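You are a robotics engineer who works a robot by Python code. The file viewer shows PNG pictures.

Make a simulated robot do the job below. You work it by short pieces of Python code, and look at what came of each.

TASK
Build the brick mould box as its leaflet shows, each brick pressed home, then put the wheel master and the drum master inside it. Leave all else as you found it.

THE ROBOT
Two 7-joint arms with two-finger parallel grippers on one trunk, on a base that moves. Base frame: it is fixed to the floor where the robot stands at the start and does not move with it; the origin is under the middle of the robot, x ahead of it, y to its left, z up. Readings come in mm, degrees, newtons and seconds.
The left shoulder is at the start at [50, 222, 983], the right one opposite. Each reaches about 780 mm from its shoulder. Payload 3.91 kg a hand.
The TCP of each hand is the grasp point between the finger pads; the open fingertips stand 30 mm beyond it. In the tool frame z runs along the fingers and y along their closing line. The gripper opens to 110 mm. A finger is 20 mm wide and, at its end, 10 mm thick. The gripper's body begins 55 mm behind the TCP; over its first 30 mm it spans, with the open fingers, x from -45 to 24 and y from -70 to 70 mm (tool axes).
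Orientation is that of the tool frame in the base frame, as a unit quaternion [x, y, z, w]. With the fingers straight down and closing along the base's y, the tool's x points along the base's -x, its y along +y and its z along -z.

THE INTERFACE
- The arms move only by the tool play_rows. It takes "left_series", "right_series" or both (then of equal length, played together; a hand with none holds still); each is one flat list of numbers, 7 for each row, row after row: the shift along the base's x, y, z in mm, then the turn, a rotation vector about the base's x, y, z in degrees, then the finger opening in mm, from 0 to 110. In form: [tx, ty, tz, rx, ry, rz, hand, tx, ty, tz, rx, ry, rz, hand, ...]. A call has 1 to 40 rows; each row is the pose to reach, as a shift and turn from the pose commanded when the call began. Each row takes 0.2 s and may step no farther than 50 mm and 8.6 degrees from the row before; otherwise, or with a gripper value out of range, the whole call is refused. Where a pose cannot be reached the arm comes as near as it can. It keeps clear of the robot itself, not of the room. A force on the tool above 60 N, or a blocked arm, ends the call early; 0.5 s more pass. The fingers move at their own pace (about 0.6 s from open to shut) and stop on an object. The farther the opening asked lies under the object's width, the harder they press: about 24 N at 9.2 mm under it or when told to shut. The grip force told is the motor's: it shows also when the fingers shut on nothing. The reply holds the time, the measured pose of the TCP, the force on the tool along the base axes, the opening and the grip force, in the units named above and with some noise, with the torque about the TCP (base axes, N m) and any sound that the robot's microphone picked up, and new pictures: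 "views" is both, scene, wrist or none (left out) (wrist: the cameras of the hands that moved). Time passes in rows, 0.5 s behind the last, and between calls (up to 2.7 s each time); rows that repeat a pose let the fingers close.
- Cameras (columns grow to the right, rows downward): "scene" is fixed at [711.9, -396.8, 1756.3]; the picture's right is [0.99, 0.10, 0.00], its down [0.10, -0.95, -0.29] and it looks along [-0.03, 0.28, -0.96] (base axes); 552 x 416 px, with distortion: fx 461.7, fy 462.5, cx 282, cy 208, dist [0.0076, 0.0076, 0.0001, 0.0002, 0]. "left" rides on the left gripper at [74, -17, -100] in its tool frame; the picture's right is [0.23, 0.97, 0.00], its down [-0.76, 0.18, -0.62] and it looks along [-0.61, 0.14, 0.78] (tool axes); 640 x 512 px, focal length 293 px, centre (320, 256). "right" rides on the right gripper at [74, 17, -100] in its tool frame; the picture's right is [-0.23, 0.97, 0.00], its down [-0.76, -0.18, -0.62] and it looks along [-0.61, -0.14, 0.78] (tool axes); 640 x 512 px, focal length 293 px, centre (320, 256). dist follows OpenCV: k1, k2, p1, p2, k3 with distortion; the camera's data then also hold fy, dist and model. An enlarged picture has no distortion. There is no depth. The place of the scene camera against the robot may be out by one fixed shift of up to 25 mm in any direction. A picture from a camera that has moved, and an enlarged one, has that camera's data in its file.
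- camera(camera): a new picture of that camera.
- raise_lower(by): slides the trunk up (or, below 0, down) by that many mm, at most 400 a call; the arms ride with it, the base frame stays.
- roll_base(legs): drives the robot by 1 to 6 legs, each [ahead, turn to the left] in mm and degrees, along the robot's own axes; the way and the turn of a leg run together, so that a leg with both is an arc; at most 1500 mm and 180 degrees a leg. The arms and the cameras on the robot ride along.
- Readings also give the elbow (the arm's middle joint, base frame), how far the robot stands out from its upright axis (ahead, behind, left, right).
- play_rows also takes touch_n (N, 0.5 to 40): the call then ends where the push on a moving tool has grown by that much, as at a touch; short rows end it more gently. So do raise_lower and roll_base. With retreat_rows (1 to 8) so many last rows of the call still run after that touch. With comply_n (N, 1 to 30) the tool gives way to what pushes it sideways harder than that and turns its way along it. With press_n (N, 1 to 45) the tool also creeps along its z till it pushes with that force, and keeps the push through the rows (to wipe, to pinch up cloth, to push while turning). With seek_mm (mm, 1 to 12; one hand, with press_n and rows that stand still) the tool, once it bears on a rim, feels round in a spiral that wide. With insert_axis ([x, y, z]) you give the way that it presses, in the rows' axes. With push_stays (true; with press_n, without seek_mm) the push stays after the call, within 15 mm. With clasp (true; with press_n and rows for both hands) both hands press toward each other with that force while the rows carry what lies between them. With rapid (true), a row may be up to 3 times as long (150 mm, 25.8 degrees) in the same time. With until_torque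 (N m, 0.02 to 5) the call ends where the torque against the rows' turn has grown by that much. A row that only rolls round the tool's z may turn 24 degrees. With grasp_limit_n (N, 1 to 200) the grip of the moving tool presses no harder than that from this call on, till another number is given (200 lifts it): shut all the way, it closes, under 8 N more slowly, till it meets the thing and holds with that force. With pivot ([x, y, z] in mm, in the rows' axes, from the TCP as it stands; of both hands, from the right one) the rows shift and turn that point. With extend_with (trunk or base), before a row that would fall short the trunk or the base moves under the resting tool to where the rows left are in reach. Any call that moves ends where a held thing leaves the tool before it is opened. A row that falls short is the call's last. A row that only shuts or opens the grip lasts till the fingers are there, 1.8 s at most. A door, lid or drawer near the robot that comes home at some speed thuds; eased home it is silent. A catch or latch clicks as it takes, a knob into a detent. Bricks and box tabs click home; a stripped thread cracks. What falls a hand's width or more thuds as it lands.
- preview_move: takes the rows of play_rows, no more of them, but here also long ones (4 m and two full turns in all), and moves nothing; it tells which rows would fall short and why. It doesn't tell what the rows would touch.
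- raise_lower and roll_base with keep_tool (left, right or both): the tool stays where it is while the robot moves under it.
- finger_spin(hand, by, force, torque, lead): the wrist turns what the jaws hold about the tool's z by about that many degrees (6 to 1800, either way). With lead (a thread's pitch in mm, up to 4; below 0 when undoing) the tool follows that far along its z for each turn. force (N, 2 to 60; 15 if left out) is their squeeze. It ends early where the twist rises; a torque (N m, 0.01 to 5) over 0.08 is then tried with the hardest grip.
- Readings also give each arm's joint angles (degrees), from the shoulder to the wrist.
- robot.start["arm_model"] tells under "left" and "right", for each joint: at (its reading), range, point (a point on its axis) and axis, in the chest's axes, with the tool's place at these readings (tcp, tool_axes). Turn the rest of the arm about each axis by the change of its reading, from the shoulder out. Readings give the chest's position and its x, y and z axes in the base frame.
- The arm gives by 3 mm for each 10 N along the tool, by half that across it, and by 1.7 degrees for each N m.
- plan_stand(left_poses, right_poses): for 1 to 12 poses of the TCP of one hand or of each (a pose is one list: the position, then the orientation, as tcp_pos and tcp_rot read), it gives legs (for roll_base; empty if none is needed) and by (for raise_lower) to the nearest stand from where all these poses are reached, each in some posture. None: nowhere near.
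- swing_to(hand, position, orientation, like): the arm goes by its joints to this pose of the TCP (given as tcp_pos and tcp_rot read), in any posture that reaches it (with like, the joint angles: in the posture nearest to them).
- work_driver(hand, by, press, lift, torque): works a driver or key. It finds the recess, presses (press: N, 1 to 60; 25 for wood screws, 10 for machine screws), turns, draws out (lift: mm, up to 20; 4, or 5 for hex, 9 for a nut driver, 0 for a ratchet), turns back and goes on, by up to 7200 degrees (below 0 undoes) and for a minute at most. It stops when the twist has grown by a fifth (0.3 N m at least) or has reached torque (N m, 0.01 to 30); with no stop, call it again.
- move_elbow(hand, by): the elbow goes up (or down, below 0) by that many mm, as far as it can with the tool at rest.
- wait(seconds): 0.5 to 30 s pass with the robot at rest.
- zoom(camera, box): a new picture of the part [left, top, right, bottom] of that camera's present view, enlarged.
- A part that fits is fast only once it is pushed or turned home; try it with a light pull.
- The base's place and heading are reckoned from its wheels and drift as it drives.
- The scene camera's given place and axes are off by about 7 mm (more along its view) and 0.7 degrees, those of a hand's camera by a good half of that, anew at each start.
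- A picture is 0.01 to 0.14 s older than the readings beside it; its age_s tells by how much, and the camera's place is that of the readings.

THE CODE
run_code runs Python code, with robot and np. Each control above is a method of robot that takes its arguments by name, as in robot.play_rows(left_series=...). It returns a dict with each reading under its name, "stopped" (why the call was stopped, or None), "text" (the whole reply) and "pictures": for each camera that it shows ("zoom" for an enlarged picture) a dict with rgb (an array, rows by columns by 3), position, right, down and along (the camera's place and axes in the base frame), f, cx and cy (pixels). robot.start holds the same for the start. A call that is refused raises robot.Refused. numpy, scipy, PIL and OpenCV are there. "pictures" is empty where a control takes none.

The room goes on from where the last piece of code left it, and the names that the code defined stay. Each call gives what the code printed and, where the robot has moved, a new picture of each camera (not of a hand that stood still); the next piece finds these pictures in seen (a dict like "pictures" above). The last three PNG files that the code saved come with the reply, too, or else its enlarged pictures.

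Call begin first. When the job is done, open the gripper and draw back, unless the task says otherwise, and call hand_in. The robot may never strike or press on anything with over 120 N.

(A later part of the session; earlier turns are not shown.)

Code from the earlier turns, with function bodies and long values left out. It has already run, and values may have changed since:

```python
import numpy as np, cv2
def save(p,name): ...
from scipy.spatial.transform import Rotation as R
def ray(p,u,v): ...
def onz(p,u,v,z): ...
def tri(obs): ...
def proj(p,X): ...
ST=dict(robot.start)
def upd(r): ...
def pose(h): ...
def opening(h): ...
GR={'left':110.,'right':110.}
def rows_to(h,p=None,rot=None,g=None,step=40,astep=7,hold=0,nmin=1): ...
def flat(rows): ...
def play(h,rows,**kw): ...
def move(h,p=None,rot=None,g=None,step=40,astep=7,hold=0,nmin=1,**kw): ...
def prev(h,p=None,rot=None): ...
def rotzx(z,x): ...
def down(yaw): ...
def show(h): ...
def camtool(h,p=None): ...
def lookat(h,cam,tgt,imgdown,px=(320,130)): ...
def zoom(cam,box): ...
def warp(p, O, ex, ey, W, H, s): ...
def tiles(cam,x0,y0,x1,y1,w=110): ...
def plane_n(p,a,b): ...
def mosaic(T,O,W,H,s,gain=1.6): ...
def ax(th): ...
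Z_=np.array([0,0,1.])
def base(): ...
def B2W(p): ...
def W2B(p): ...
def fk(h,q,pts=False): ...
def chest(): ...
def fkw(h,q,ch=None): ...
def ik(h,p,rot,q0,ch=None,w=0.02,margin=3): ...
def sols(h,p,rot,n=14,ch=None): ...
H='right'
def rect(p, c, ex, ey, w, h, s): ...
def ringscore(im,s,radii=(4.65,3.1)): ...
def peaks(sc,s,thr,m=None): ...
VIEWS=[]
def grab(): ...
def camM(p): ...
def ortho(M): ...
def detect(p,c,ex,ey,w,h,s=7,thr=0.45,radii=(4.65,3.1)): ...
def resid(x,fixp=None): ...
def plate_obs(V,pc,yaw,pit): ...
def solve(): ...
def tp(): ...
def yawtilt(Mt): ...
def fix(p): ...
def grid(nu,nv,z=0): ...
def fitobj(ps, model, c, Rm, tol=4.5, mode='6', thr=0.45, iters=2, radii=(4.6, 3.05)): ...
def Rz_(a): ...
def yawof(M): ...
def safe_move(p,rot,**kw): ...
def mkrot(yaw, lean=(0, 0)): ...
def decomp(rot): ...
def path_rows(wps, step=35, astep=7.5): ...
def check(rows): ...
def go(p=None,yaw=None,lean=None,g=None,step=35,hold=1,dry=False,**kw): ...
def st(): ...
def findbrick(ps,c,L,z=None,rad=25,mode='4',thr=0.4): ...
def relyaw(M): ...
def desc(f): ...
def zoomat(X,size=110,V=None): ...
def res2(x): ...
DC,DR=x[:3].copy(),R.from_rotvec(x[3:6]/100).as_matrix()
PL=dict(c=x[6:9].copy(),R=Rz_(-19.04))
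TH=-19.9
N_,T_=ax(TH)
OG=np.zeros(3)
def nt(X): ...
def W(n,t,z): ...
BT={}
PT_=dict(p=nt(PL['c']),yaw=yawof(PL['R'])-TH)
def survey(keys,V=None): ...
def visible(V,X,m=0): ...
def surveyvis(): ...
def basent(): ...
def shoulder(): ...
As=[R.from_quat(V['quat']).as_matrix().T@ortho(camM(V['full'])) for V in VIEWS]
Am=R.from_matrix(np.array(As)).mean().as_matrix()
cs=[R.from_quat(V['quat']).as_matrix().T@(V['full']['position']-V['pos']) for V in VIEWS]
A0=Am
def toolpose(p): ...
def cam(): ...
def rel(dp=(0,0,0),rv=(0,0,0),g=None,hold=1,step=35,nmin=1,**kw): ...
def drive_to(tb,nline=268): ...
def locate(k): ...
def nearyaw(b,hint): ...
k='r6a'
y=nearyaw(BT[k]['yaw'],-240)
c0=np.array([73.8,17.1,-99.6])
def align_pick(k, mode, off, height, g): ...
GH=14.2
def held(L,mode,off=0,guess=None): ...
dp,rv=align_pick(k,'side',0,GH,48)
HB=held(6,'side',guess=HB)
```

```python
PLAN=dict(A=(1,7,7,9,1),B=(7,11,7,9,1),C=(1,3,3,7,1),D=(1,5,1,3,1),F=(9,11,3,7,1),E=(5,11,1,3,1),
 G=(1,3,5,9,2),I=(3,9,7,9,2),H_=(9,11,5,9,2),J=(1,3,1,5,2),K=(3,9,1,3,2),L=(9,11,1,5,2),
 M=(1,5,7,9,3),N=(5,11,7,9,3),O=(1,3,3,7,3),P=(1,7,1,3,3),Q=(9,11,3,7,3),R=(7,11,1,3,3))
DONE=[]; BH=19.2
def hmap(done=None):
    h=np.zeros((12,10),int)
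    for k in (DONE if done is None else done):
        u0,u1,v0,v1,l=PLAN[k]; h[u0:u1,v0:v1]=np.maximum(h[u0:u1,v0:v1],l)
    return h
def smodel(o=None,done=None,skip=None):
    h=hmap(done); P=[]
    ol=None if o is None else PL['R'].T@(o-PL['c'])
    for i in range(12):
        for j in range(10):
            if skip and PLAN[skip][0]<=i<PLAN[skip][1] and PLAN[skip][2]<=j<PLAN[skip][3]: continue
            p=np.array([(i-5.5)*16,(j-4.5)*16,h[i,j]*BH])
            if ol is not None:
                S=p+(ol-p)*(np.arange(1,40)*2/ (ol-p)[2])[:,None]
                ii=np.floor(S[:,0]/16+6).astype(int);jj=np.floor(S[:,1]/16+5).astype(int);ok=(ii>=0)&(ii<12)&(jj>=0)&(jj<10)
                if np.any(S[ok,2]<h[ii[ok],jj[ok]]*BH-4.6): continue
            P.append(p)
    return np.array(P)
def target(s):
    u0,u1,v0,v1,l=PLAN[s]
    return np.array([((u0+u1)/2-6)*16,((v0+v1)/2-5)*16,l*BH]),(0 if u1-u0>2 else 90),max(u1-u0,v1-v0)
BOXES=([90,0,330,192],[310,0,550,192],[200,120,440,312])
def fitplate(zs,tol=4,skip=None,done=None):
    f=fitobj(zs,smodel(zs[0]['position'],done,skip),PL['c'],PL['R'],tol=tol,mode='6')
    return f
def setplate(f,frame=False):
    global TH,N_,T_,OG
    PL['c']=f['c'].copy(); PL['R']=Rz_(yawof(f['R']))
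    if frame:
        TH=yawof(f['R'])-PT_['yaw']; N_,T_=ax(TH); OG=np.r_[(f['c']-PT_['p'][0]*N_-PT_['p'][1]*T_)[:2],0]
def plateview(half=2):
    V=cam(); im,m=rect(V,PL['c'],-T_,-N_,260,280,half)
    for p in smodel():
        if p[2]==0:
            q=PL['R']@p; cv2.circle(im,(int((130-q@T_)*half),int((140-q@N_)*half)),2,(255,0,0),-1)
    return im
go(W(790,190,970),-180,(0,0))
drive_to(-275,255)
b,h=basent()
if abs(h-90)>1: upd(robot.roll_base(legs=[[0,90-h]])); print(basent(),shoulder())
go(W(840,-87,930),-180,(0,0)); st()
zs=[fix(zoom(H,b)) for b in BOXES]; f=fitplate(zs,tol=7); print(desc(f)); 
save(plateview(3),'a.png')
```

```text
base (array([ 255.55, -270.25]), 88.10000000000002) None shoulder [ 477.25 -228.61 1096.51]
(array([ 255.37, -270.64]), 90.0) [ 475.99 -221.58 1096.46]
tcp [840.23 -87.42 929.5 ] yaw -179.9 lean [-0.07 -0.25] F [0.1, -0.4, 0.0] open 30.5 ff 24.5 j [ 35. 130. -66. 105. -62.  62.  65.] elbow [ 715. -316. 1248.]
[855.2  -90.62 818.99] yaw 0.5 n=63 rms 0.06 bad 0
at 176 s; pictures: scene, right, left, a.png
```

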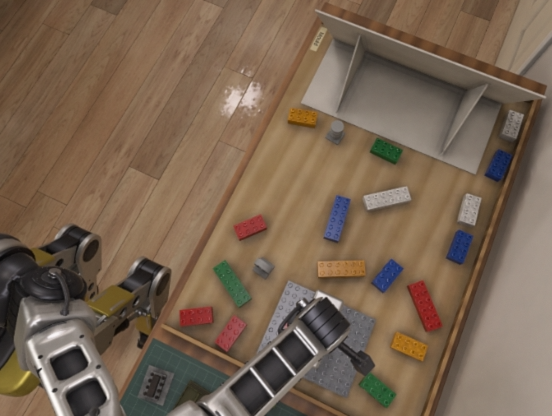

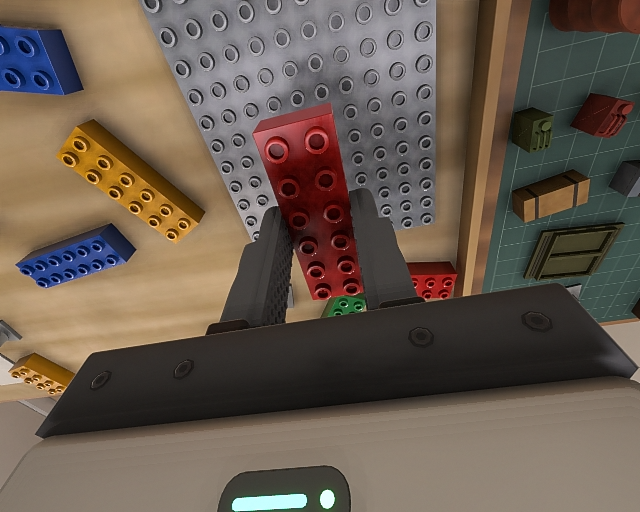

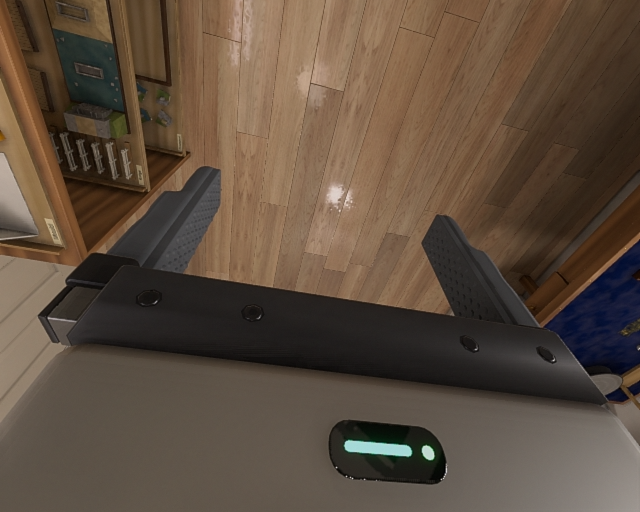

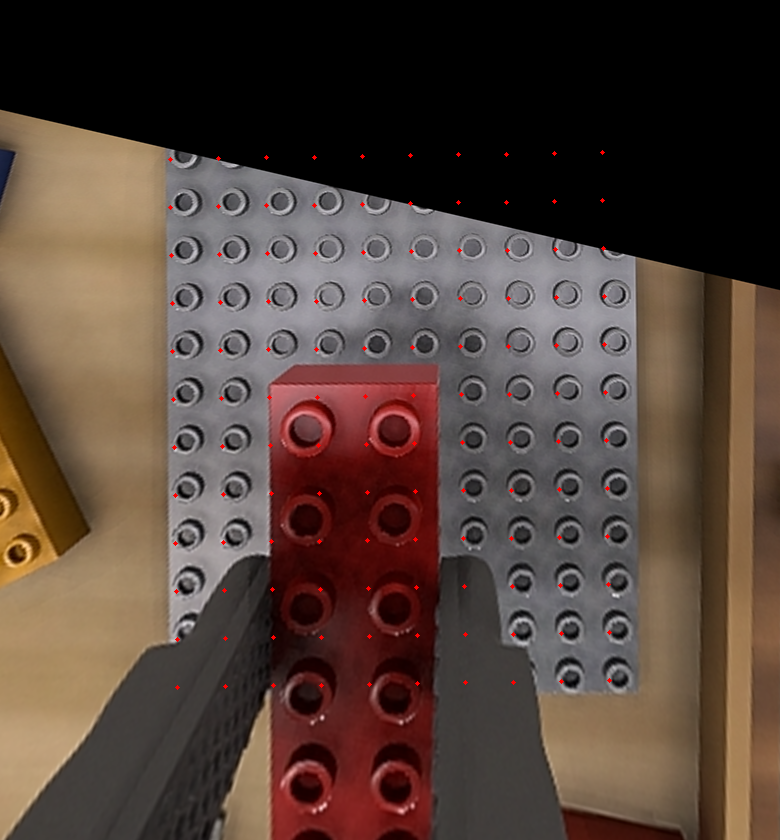

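```python
setplate(f,True)
CURB=dict(L=6,mode='side')
def measure(s,off=(0,0,0),verbose=True):
    global HB
    tg,ty,L=target(s)
    zs=[fix(zoom(H,b)) for b in BOXES]; P,Mt=toolpose(zs[0])
    f=fitplate(zs,skip=s); assert f and f['n']>=8 and f['rms']<0.2,desc(f)
    setplate(f)
    fb=fitobj(zs,grid(L,2),P+Mt@HB[0],Mt@HB[1],tol=4,mode='6'); assert fb and fb['n']>=L*2-3,desc(fb)
    HB=(Mt.T@(fb['c']-P),Mt.T@fb['R'])
    cb=f['R'].T@(fb['c']-f['c']); Rb=f['R'].T@fb['R']
    yt=nearyaw(ty,yawof(Rb)); Rw=f['R']@Rz_(yt); cw=f['c']+f['R']@(tg+np.array(off))
    Mw=Rw@HB[1].T; Pw=cw-Mw@HB[0]
    err=cb-tg; rerr=np.degrees(R.from_matrix(Rb@Rz_(yt).T).as_rotvec())
    if verbose: print(' %s: err'%s,err,'rot',rerr,'plate',nt(f['c'])[:2],'%.2f'%(yawof(f['R'])-TH),'n',f['n'],fb['n'],'inhand',HB[0],'F',ST[H+'_contact_force'])
    return Pw-P,np.degrees(R.from_matrix(Mw@Mt.T).as_rotvec()),err,rerr
def servo(s,off,tol=0.35,rtol=0.3,n=5,ztol=1.0):
    for i in range(n):
        dp,rv,e,re=measure(s,off)
        d=e-np.array(off)
        if np.abs(d[:2]).max()<tol and abs(d[2])<ztol and abs(re[2])<rtol and np.abs(re[:2]).max()<0.6: return True
        if i<n-1: rel(dp,rv if np.abs(rv).max()>0.15 else (0,0,0),hold=1)
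    return False
def hover(s,yaw,dz=45):
    tg,ty,L=target(s); rot=mkrot(yaw+yawof(PL['R'])-TH)
    p=PL['c']+PL['R']@(tg+[0,0,dz])-rot.apply(HB[0])
    go(np.r_[p[:2],max(p[2],pose(H)[0][2])],yaw+yawof(PL['R'])-TH,(0,0),hold=0); go(p)
hover('A',-180)
dp,rv,e,re=measure('A',(0,0,14)); rel(dp,rv)
print(servo('A',(0,0,7.5))); st()
```

```text
A: err [-1.48  0.24 44.82] rot [ 0.17  0.38 -0.19] plate [854.6  -85.99] 0.86 n 47 12 inhand [ 0.27 -0.14 14.25] F [-0.3, -0.5, -0.1]
 A: err [-1.72  1.63 14.38] rot [-0.16 -0.32  0.35] plate [854.15 -85.19] 0.91 n 36 12 inhand [ 0.3  -0.13 14.2 ] F [-0.4, 0.6, 1.9]
 A: err [ 0.43 -0.3   5.78] rot [ 0.18  0.01 -0.18] plate [853.52 -85.98] 0.85 n 37 12 inhand [ 0.32 -0.13 14.17] F [-0.3, -0.6, -0.7]
 A: err [ 0.22 -0.5   7.3 ] rot [-0.24  0.16  0.13] plate [855.12 -85.96] 0.85 n 39 12 inhand [ 0.31 -0.13 14.19] F [1.0, -0.6, 0.4]
 A: err [ 0.29 -0.43  7.46] rot [-0.17  0.12  0.13] plate [855.07 -85.98] 0.85 n 39 12 inhand [ 0.3  -0.14 14.2 ] F [-1.3, 1.2, -0.6]
 A: err [ 0.56 -0.43  8.77] rot [ 0.12 -0.43  0.12] plate [854.91 -86.47] 0.78 n 40 12 inhand [ 0.3  -0.13 14.19] F [0.7, -0.4, 0.3]
False
tcp [821.63 -39.9  861.7 ] yaw -179.3 lean [0.61 0.46] F [0.7, -0.4, 0.3] open 30.5 ff 24.2 j [ 28. 119. -64. 105. -70.  54.  76.] elbow [ 746. -270. 1211.]
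at 181 s; pictures: scene, right, 411_zoom.png, 412_zoom.png, 413_zoom.png
```

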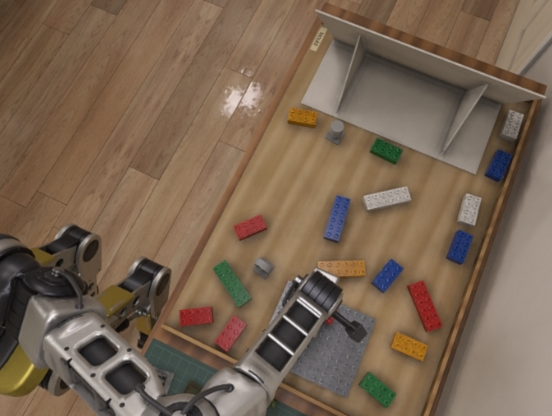

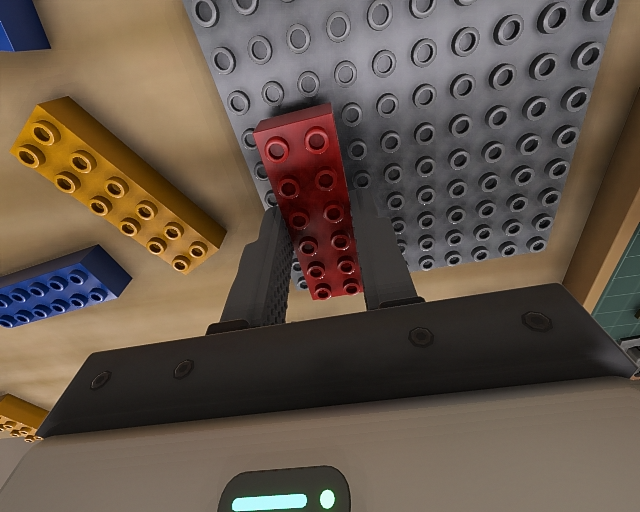

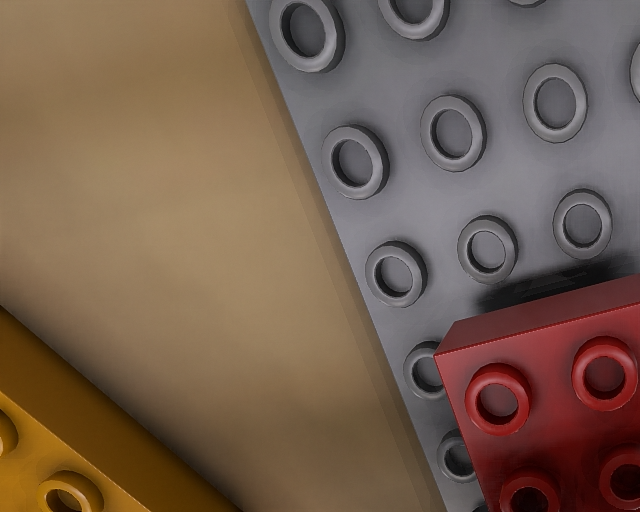

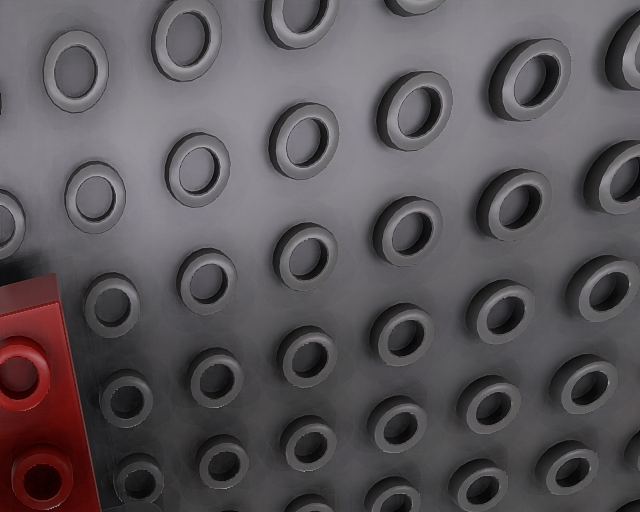

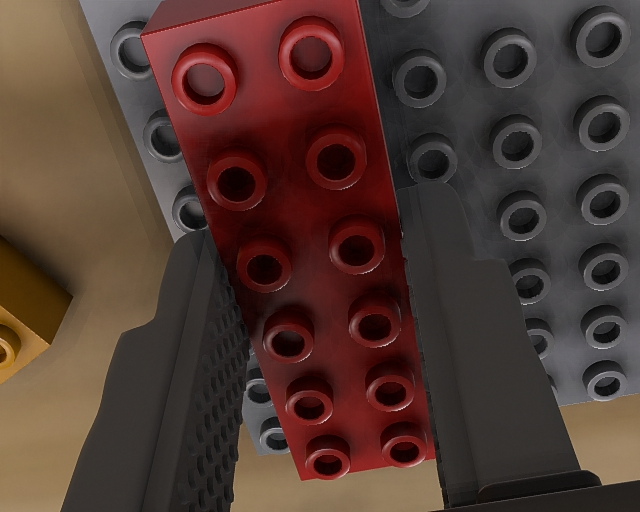

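```python
r=rel([0,0,-9],nmin=6,hold=1,touch_n=4); print(r['text'][:150]); measure('A'); st()
```

```text
STOPPED stopped in row 6 (right hand): the force on the tool changed by as much as was asked; the commanded pose now lies on the row's line, as far along as the tool got
time: 182.5
left_tcp_pos: [94.4, 102.9, 1260.9]
left_tcp_rot: [-0.574, 0.819, -0.001, 0.001]
left_contact_force: [0.5, 0.0, -1.3]
left_torque: [0.02, 
 A: err [ 0.11 -0.15  3.71] rot [ 0.11 -0.25 -0.03] plate [855.78 -86.18] 1.01 n 35 12 inhand [ 0.33 -0.13 14.16] F [0.0, 0.1, 0.6]
tcp [822.75 -40.34 855.2 ] yaw -179.3 lean [0.41 0.31] F [0.0, 0.1, 0.6] open 30.5 ff 24.2 j [ 28. 118. -64. 104. -70.  53.  76.] elbow [ 745. -272. 1213.]
at 182 s; pictures: scene, right, 416_zoom.png, 417_zoom.png, 418_zoom.png
```

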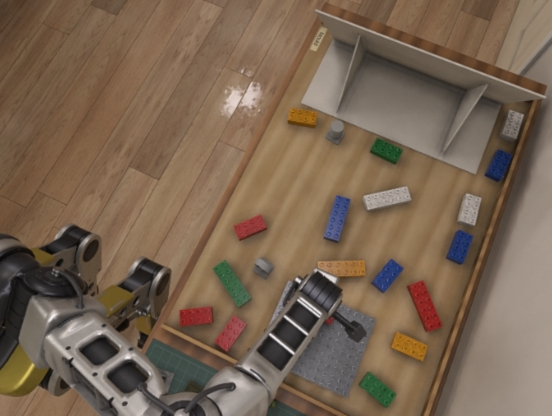

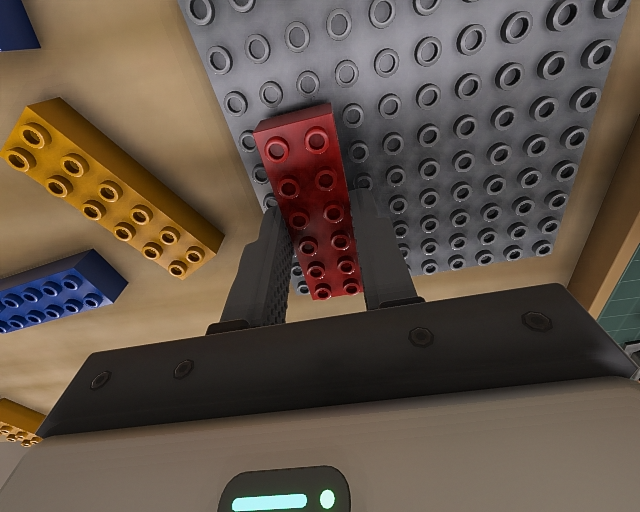

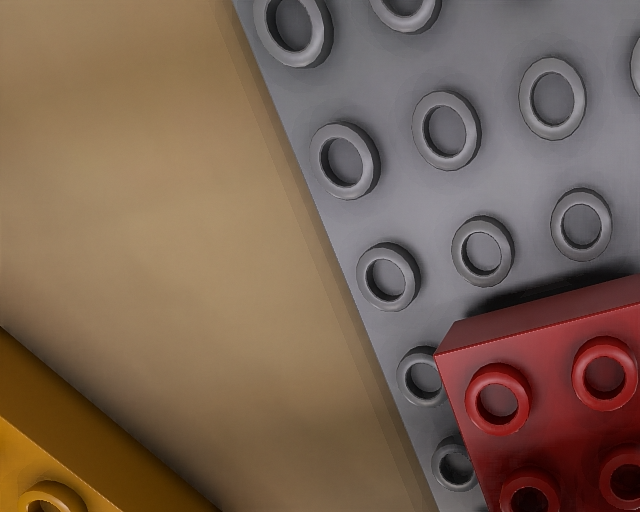

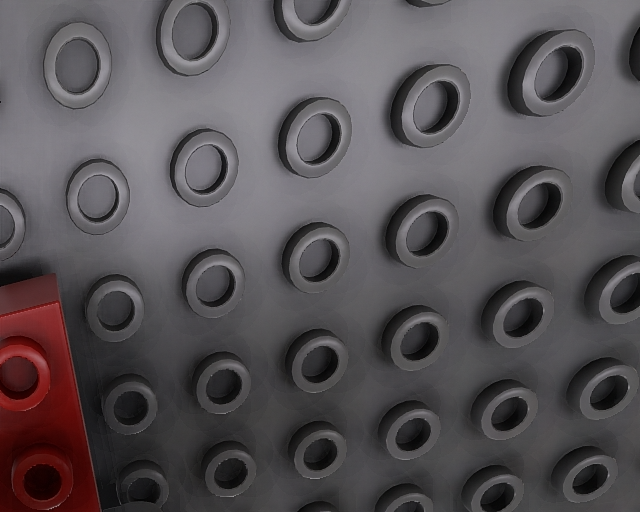

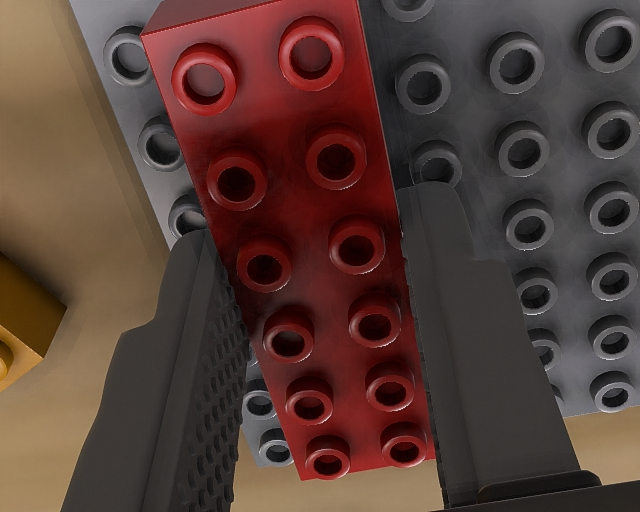

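```python
def sounds(r): return [l for l in r['text'].split('\n') if not l.startswith(('left_','right_','time','trunk','robot x','stands','chest'))]
r=play(H,[[0,0,0,0,0,0,0]]*8,press_n=25); print(sounds(r),r[H+'_contact_force']); measure('A'); st()
```

```text
["right joints allow a turn about the tool's z of: [170.0, -250.0]", 'stops so far: 2'] [-3.7, -1.0, 25.0]
 A: err [ 0.01 -0.2   3.21] rot [ 0.36 -0.41 -0.02] plate [855.34 -85.91] 0.91 n 32 12 inhand [ 0.32 -0.13 14.17] F [-3.7, -1.0, 25.0]
tcp [823.1  -40.42 854.7 ] yaw -179.3 lean [0.71 0.6 ] F [-3.7, -1.0, 25.0] open 30.5 ff 24.4 j [ 27. 118. -64. 104. -70.  53.  76.] elbow [ 750. -267. 1208.]
at 184 s; pictures: scene, 421_zoom.png, 422_zoom.png, 423_zoom.png
```

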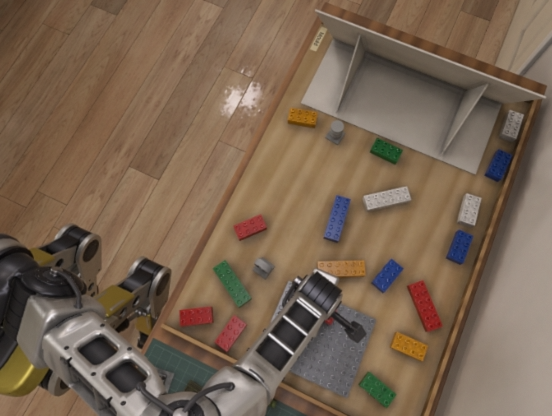

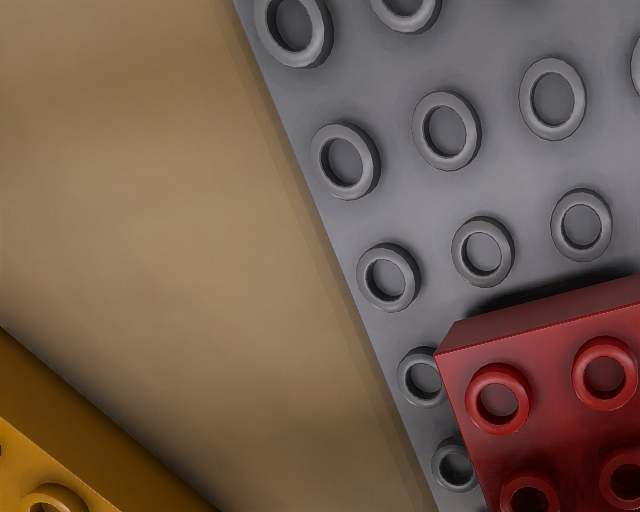

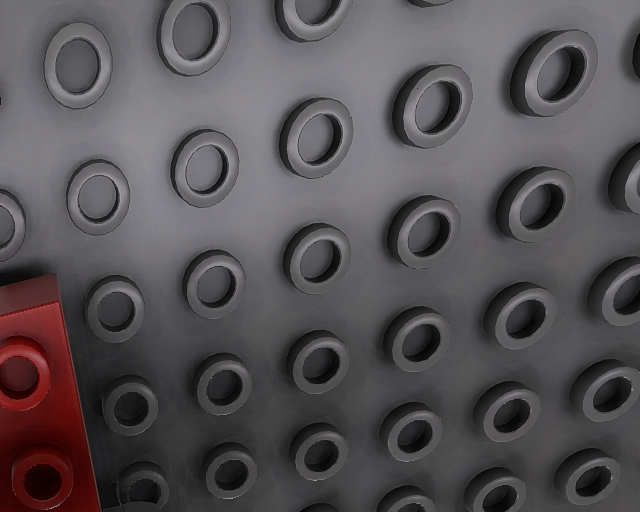

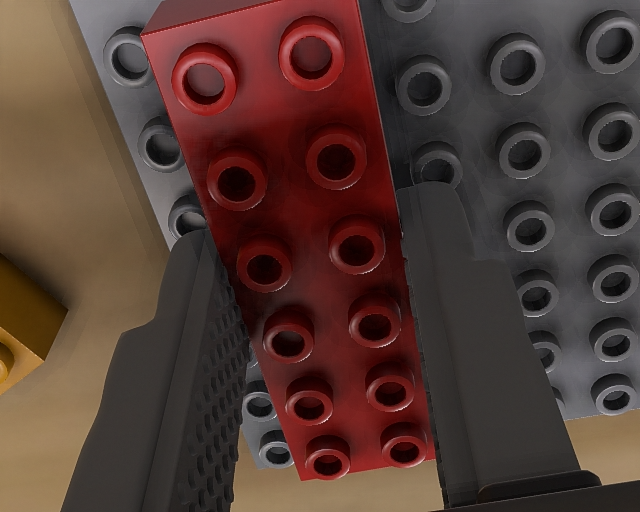

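```python
r=play(H,[[0,0,0,0,0,0,0]]*8,press_n=40); print(sounds(r),r[H+'_contact_force']); measure('A'); st()
```

```text
["right joints allow a turn about the tool's z of: [180.0, -250.0]", 'heard: click', 'stops so far: 2'] [-6.0, -4.3, 41.5]
 A: err [ 0.1  -0.09  0.28] rot [ 0.15 -0.19 -0.03] plate [855.8  -86.83] 0.89 n 31 12 inhand [ 0.22 -0.17 11.74] F [-6.0, -4.3, 41.5]
tcp [824.33 -41.14 849.8 ] yaw -179.1 lean [0.95 0.53] F [-6.0, -4.3, 41.5] open 30.5 ff 24.4 j [ 27. 117. -64. 103. -71.  52.  76.] elbow [ 748. -263. 1205.]
at 186 s; pictures: scene, right, 426_zoom.png, 427_zoom.png, 428_zoom.png
```

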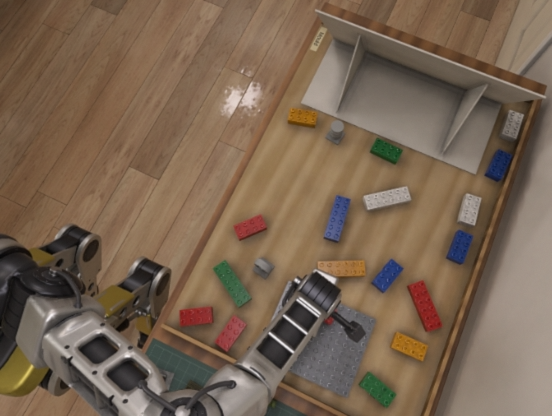

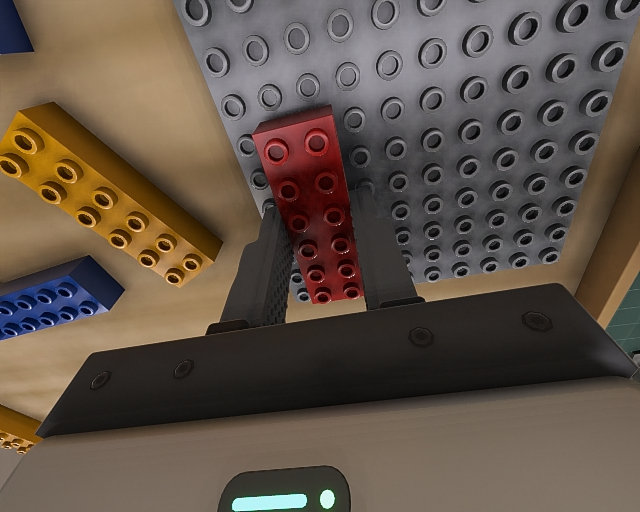

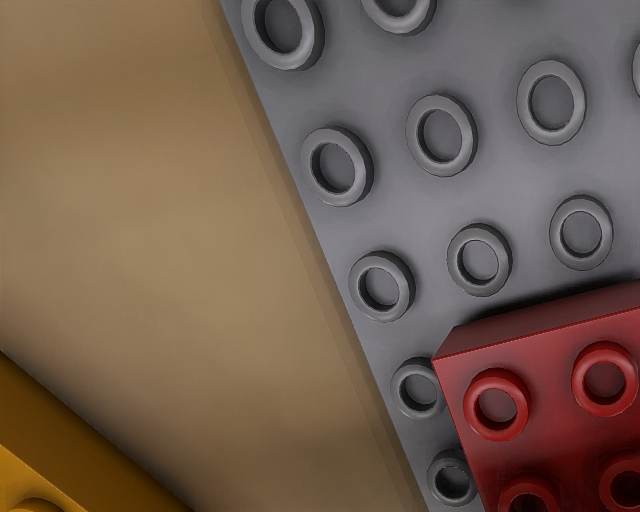

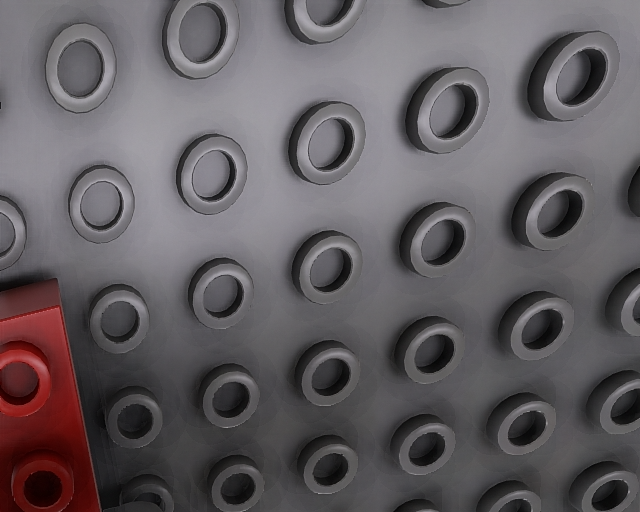

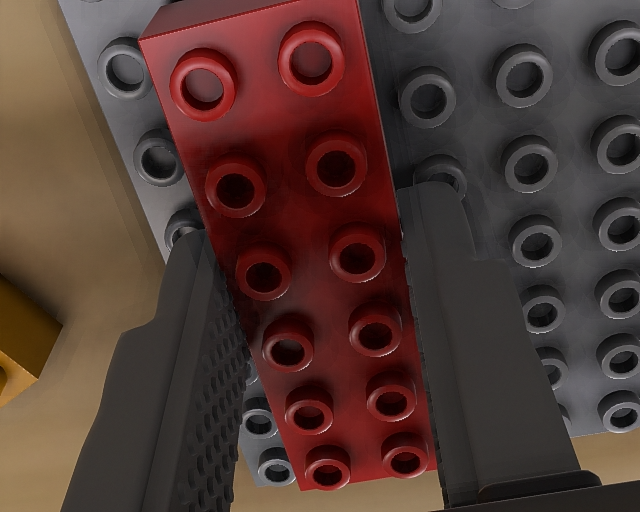

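```python
upd(robot.wait(seconds=0.5)); st(); measure('A')
```

```text
tcp [824.29 -41.05 849.7 ] yaw -179.1 lean [0.95 0.53] F [-4.8, -3.0, 38.8] open 30.5 ff 24.2 j [ 27. 117. -64. 103. -71.  52.  77.] elbow [ 748. -263. 1205.]
 A: err [ 0.09 -0.09  0.24] rot [ 0.13 -0.18 -0.02] plate [855.86 -86.74] 0.89 n 32 12 inhand [ 0.21 -0.17 11.74] F [-4.8, -3.0, 38.8]
at 187 s; pictures: scene, 431_zoom.png, 432_zoom.png, 433_zoom.png
```

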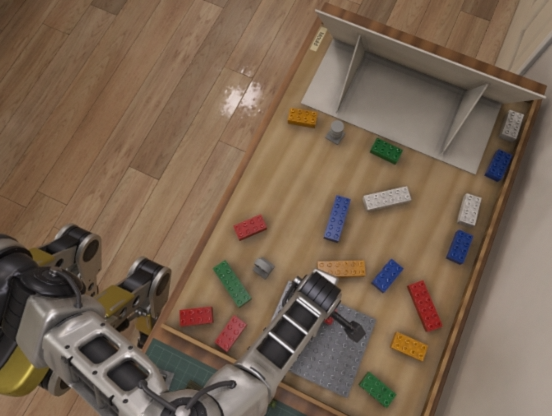

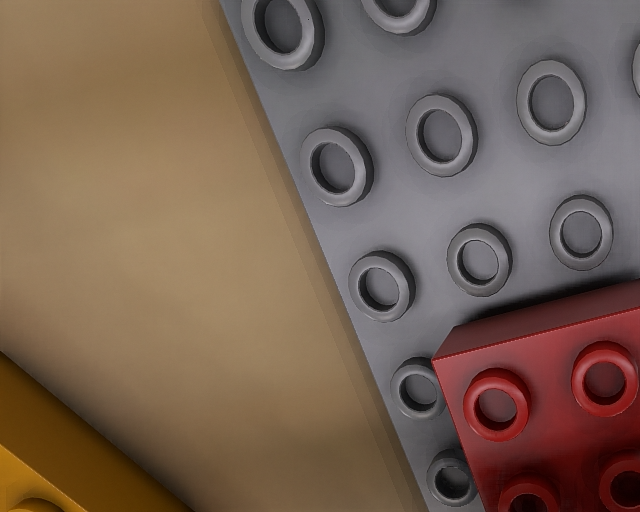

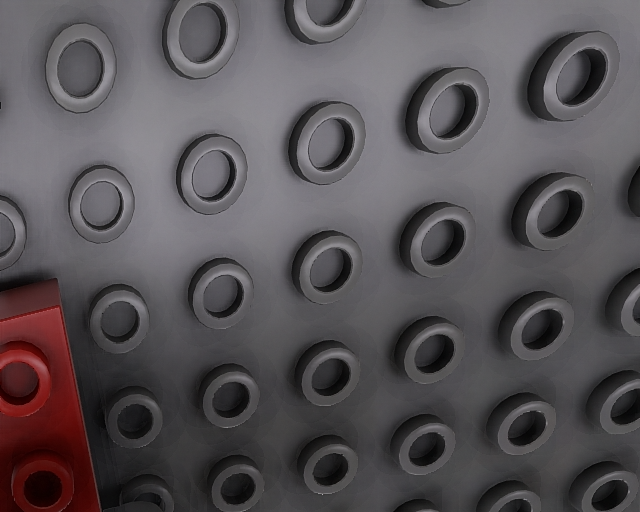

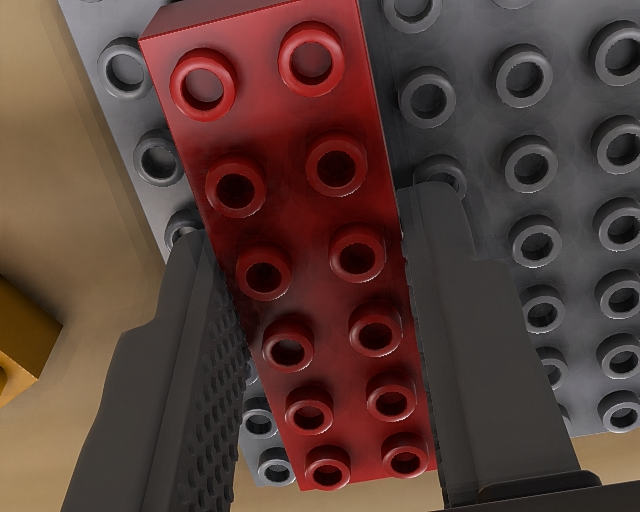

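```python
def unload(thr=4):
    for i in range(8):
        F=np.array(ST[H+'_contact_force'])
        if F[2]<thr: break
        rel([0,0,min(6,max(0.8,(F[2]-1.5)*0.22))],hold=2); print('  unload',ST[H+'_contact_force'])
unload(); measure('A')
rel(g=42,hold=2); rel([0,0,30],nmin=2); st()
def verify(keys=None,boxes=BOXES):
    zs=[fix(zoom(H,b)) for b in boxes]; o=zs[0]['position']
    m=smodel(o); f=fitobj(zs,m[m[:,2]==0],PL['c'],PL['R'],tol=4); 
    if f is None or f['n']<8: f=fitobj(zs,m,PL['c'],PL['R'],tol=4)
    setplate(f); print('plate',desc(f))
    for s in keys or DONE:
        tg,ty,L=target(s); fb=fitobj(zs,grid(L,2),f['c']+f['R']@tg,f['R']@Rz_(ty),tol=3,mode='6')
        if fb and fb['n']>=5: print('  ',s,'err',f['R'].T@(fb['c']-f['c'])-tg,'rot',np.degrees(R.from_matrix(f['R'].T@fb['R']@Rz_(ty).T).as_rotvec()),'n',fb['n'])
        else: print('  ',s,'not seen')
DONE.append('A'); verify()
```

```text
unload [-3.5, -2.4, 29.2]
  unload [-3.5, 1.0, 15.3]
  unload [-1.8, -0.3, 9.3]
  unload [-1.4, 1.4, 4.8]
  unload [-0.8, -0.1, 3.2]
 A: err [ 0.09 -0.1   0.24] rot [ 0.13 -0.14 -0.01] plate [855.62 -86.63] 0.96 n 31 12 inhand [ 0.2  -0.17 11.74] F [-0.8, -0.1, 3.2]
tcp [823.22 -40.17 877.9 ] yaw -179.1 lean [0.54 0.22] F [0.3, 0.3, 0.0] open 41.3 ff 0.2 j [ 28. 120. -62. 104. -68.  56.  75.] elbow [ 743. -273. 1222.]
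plate [855.65 -86.19 818.98] yaw 0.9 n=45 rms 0.07 bad 0
   A err [ 0.01 -0.07  0.09] rot [ 0.06 -0.07 -0.03] n 11
at 192 s; pictures: scene, right, left, 445_zoom.png, 446_zoom.png, 447_zoom.png
```

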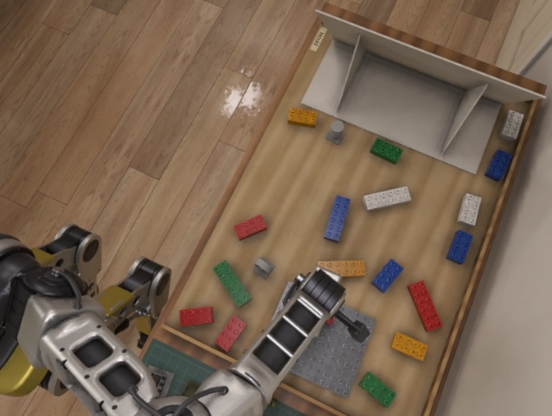

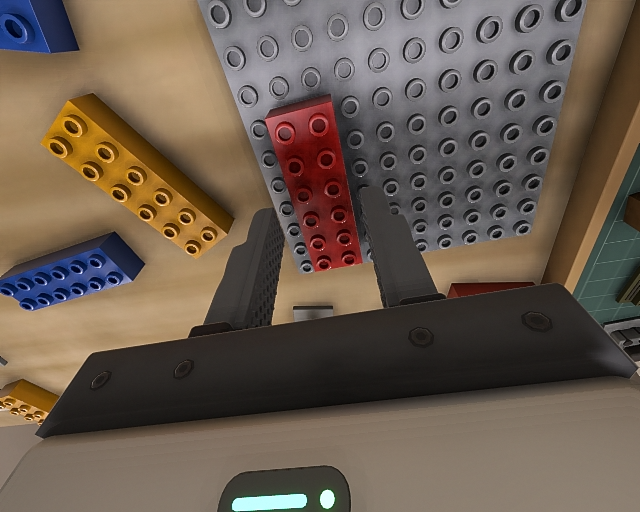

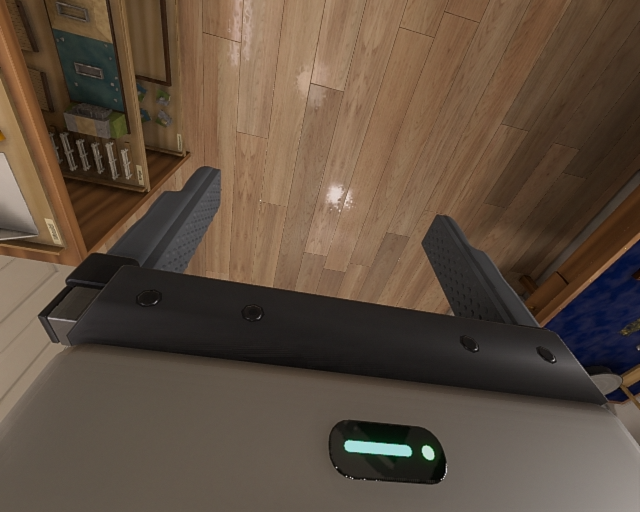

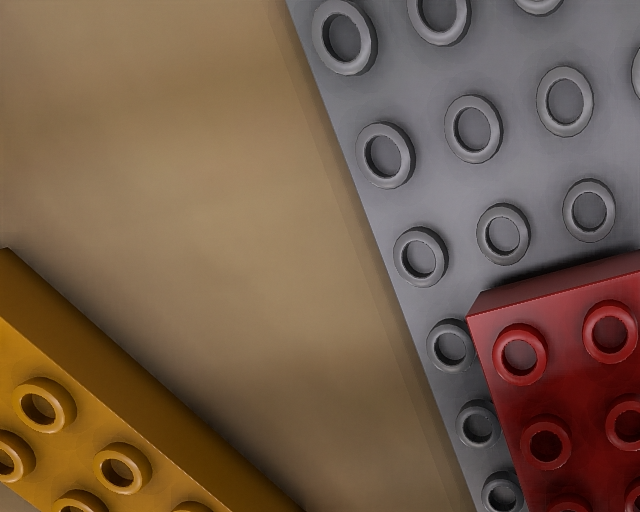

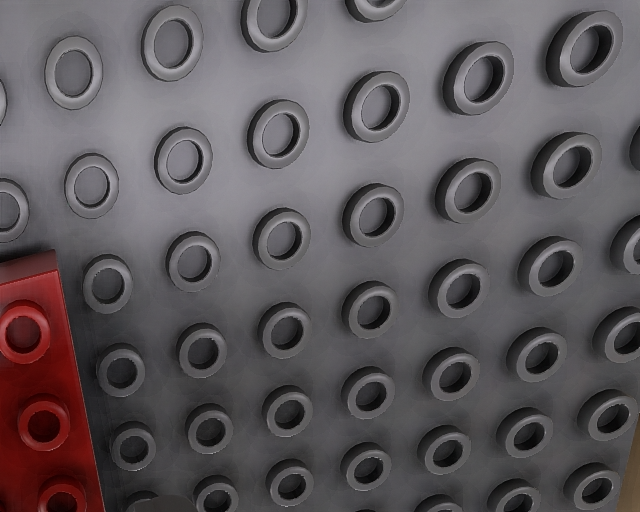

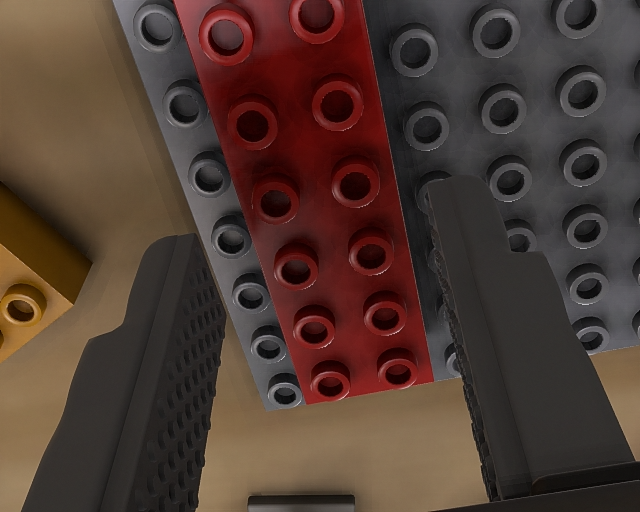

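```python
GH=15.0
def up(z=955):
    p=pose(H)[0]
    if p[2]<z-3: rel([0,0,z-p[2]],hold=0)
def pick(k,mode='side',hint=-120,off=0,clear=7,zh=915):
    global HB
    L=BT[k]['L']; w=(32 if mode=='side' else L*16); g=min(110,w+2*clear)
    up(); y=nearyaw(BT[k]['yaw']+(90 if mode=='end' else 0),hint)
    p=W(*BT[k]['p'][:2],955)-mkrot(y).as_matrix()[:,0]*off
    go(p,y,(0,0),g=g,hold=0); go(np.r_[p[:2],zh])
    dp,rv=align_pick(k,mode,off,34,g); rel(dp,rv,hold=2)
    dp,rv=align_pick(k,mode,off,GH,g)
    if np.linalg.norm(dp[:2])>1 or np.abs(rv).max()>0.5: rel([dp[0],dp[1],0],rv)
    r=rel([0,0,dp[2]],nmin=4,touch_n=5)
    if r['stopped']: raise RuntimeError('touched on the way down')
    dp,rv=align_pick(k,mode,off,GH,g); print('  residual',dp,rv)
    if np.abs(dp).max()>0.8: rel(dp)
    rel(g=0,hold=3); assert w-4<ST[H+'_opening']<w+2,ST[H+'_opening']
    rel([0,0,25],nmin=2); HB=held(L,mode,-off*-1 if False else off); assert HB is not None
    up(); CURB.update(L=L,mode=mode,w=w,k=k); del BT[k]
def neighbours(s):
    u0,u1,v0,v1,l=PLAN[s]; h=hmap(); o=np.zeros(3); any_=False
    a=(h[u0-1,v0:v1]>=l).any();b=(h[u1,v0:v1]>=l).any();c=(h[u0:u1,v0-1]>=l).any();d=(h[u0:u1,v1]>=l).any()
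    return np.array([int(a)-int(b),int(c)-int(d),0.]),(a or b or c or d),(a and b) or (c and d)
def approach(s,yaw):
    away,nb,both=neighbours(s); print('away',away,nb,both)
    up(); hover(s,yaw,dz=48)
    if nb:
        dp,rv,e,re=measure(s,away*3.5+[0,0,28]); rel(dp,rv)
        servo(s,away*3.5+[0,0,28],tol=1.0,n=3,ztol=1.5)
        r=rel([0,0,-19],nmin=5,touch_n=4)
        if r['stopped']: measure(s); raise RuntimeError('touched beside the neighbour')
    else:
        dp,rv,e,re=measure(s,(0,0,14)); rel(dp,rv)
    return servo(s,away*0.45+[0,0,7.5],tol=0.45,n=5,ztol=1.5)
def seat(s):
    r=rel([0,0,-9],nmin=6,hold=1,touch_n=4); return measure(s)
def press(s,F=40):
    r=play(H,[[0,0,0,0,0,0,0]]*8,press_n=F); snd=[l for l in sounds(r) if 'heard' in l]; print('press',snd,r[H+'_contact_force'])
    unload(); dp,rv,e,re=measure(s); return e,re,snd
def release(s,og=5):
    rel(g=CURB['w']+2*og,hold=2); rel([0,0,32],nmin=2); DONE.append(s); verify([s])
def unload(thr=4):
    for i in range(8):
        F=np.array(ST[H+'_contact_force'])
        if F[2]<thr: break
        rel([0,0,min(9,max(0.8,(F[2]-1.0)*0.28))],hold=2)
pick('b4c',hint=-110); st()
```

```text
b4c [936.43  85.07 831.33] yaw 73.5 n=8 rms 0.04 bad 0
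b4c [936.49  84.91 831.4 ] yaw 73.5 n=8 rms 0.03 bad 0
b4c [937.31  85.7  832.25] yaw 73.5 n=8 rms 0.02 bad 0
  residual [-1.58 -1.06  0.02] [-0.32 -0.19 -0.02]
held [-0.3  -0.22 14.54] [-0.42 -0.11  0.06] n 8 rms 0.02 open 30.6 ff 23.6
tcp [937.07  84.39 956.5 ] yaw -106.5 lean [-0.08 -0.08] F [0.2, 0.9, 0.6] open 30.6 ff 23.8 j [  57.   73.  -22.   47. -123.  109.  -20.] elbow [ 756. -126. 1066.]
at 202 s; pictures: scene, right, 458_zoom.png, 462_zoom.png, 467_zoom.png
```

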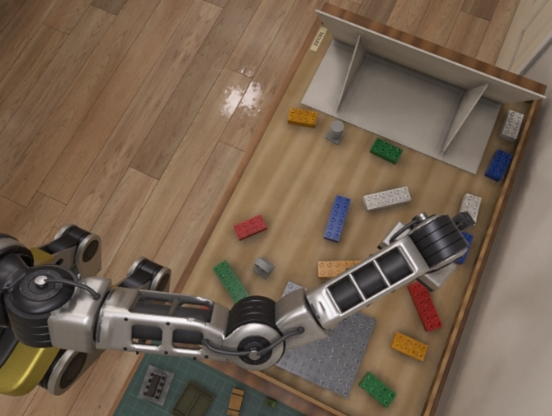

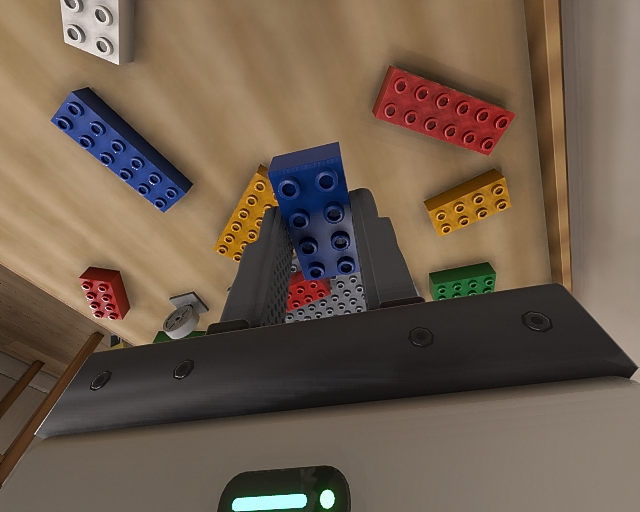

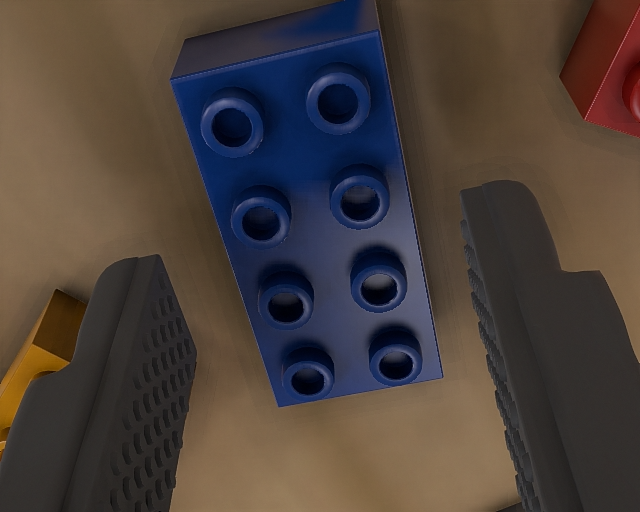

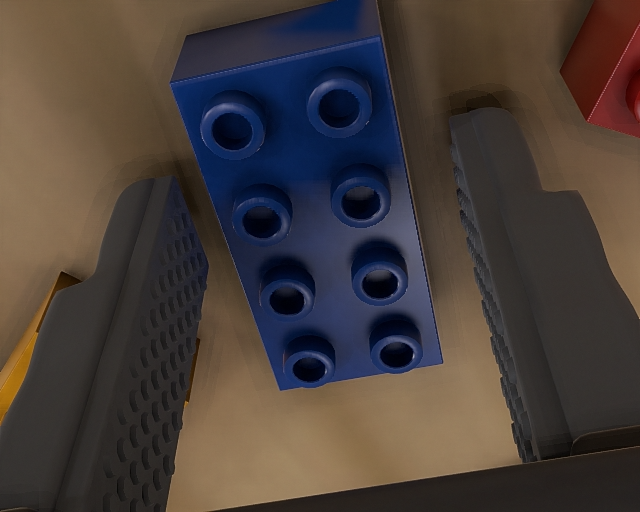

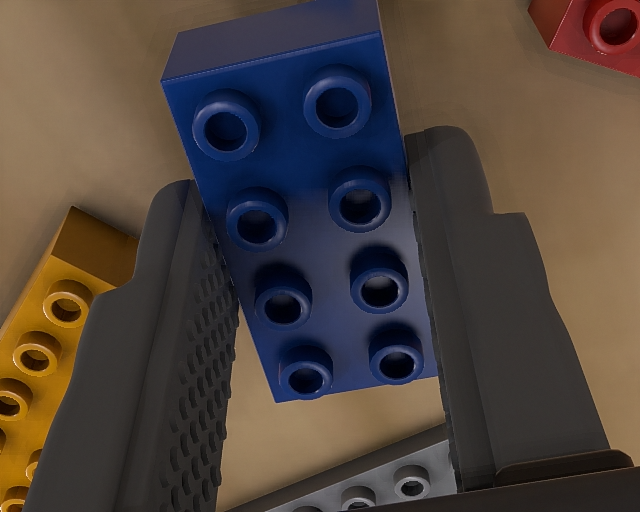

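```python
print(approach('B',0)); seat('B'); st()
```

```text
away [1. 0. 0.] True False
 B: err [-0.06  1.45 46.07] rot [ 0.45  0.   -0.15] plate [855.88 -85.92] 1.11 n 49 8 inhand [-0.39 -0.21 14.65] F [0.3, -0.2, -0.1]
 B: err [ 3.66  1.14 28.99] rot [-0.02 -0.28 -0.13] plate [854.89 -87.23] 1.00 n 40 8 inhand [-0.41 -0.2  14.68] F [-0.5, 0.0, 0.3]
 B: err [ 3.44  0.15 27.59] rot [-0.24  0.21 -0.14] plate [856.91 -86.06] 1.14 n 43 8 inhand [-0.41 -0.2  14.67] F [0.1, 0.0, -0.5]
 B: err [ 3.94 -1.23  9.09] rot [-0.3   0.25 -0.14] plate [855.67 -87.11] 1.11 n 33 8 inhand [-0.38 -0.19 14.64] F [-0.1, -0.1, 0.0]
 B: err [0.38 0.26 6.96] rot [-0.15 -0.24  0.36] plate [856.71 -86.39] 1.14 n 34 8 inhand [-0.37 -0.18 14.61] F [0.4, -0.3, -0.6]
 B: err [ 0.76 -0.8   7.84] rot [ 0.37 -0.05 -0.17] plate [855.96 -86.53] 1.13 n 33 8 inhand [-0.38 -0.19 14.64] F [0.2, 0.0, -0.2]
 B: err [0.31 0.57 7.99] rot [-0.21  0.2  -0.14] plate [855.31 -86.9 ] 1.18 n 34 8 inhand [-0.4  -0.19 14.66] F [0.3, -0.4, -1.0]
 B: err [ 0.46 -0.86  7.1 ] rot [-0.11 -0.21  0.3 ] plate [855.64 -86.61] 1.21 n 33 8 inhand [-0.37 -0.18 14.61] F [0.2, 0.2, -0.7]
False
STOPPED stopped in row 6 (right hand): the force on the tool changed by as much as was asked; the commanded pose now lies on the row's line, as far along as the tool got
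 B: err [-0.01  0.04  3.28] rot [-0.07 -0.22  0.  ] plate [856.12 -86.33] 1.45 n 34 8 inhand [-0.37 -0.18 14.61] F [0.1, 1.0, -0.8]
tcp [903.42 -39.06 855.8 ] yaw 1.4 lean [ 0.13 -0.09] F [0.1, 1.0, -0.8] open 30.6 ff 23.9 j [  36.  110.  -68.   83.  -68.   63. -119.] elbow [ 764. -259. 1169.]
at 213 s; pictures: scene, right, 506_zoom.png, 507_zoom.png, 508_zoom.png
```

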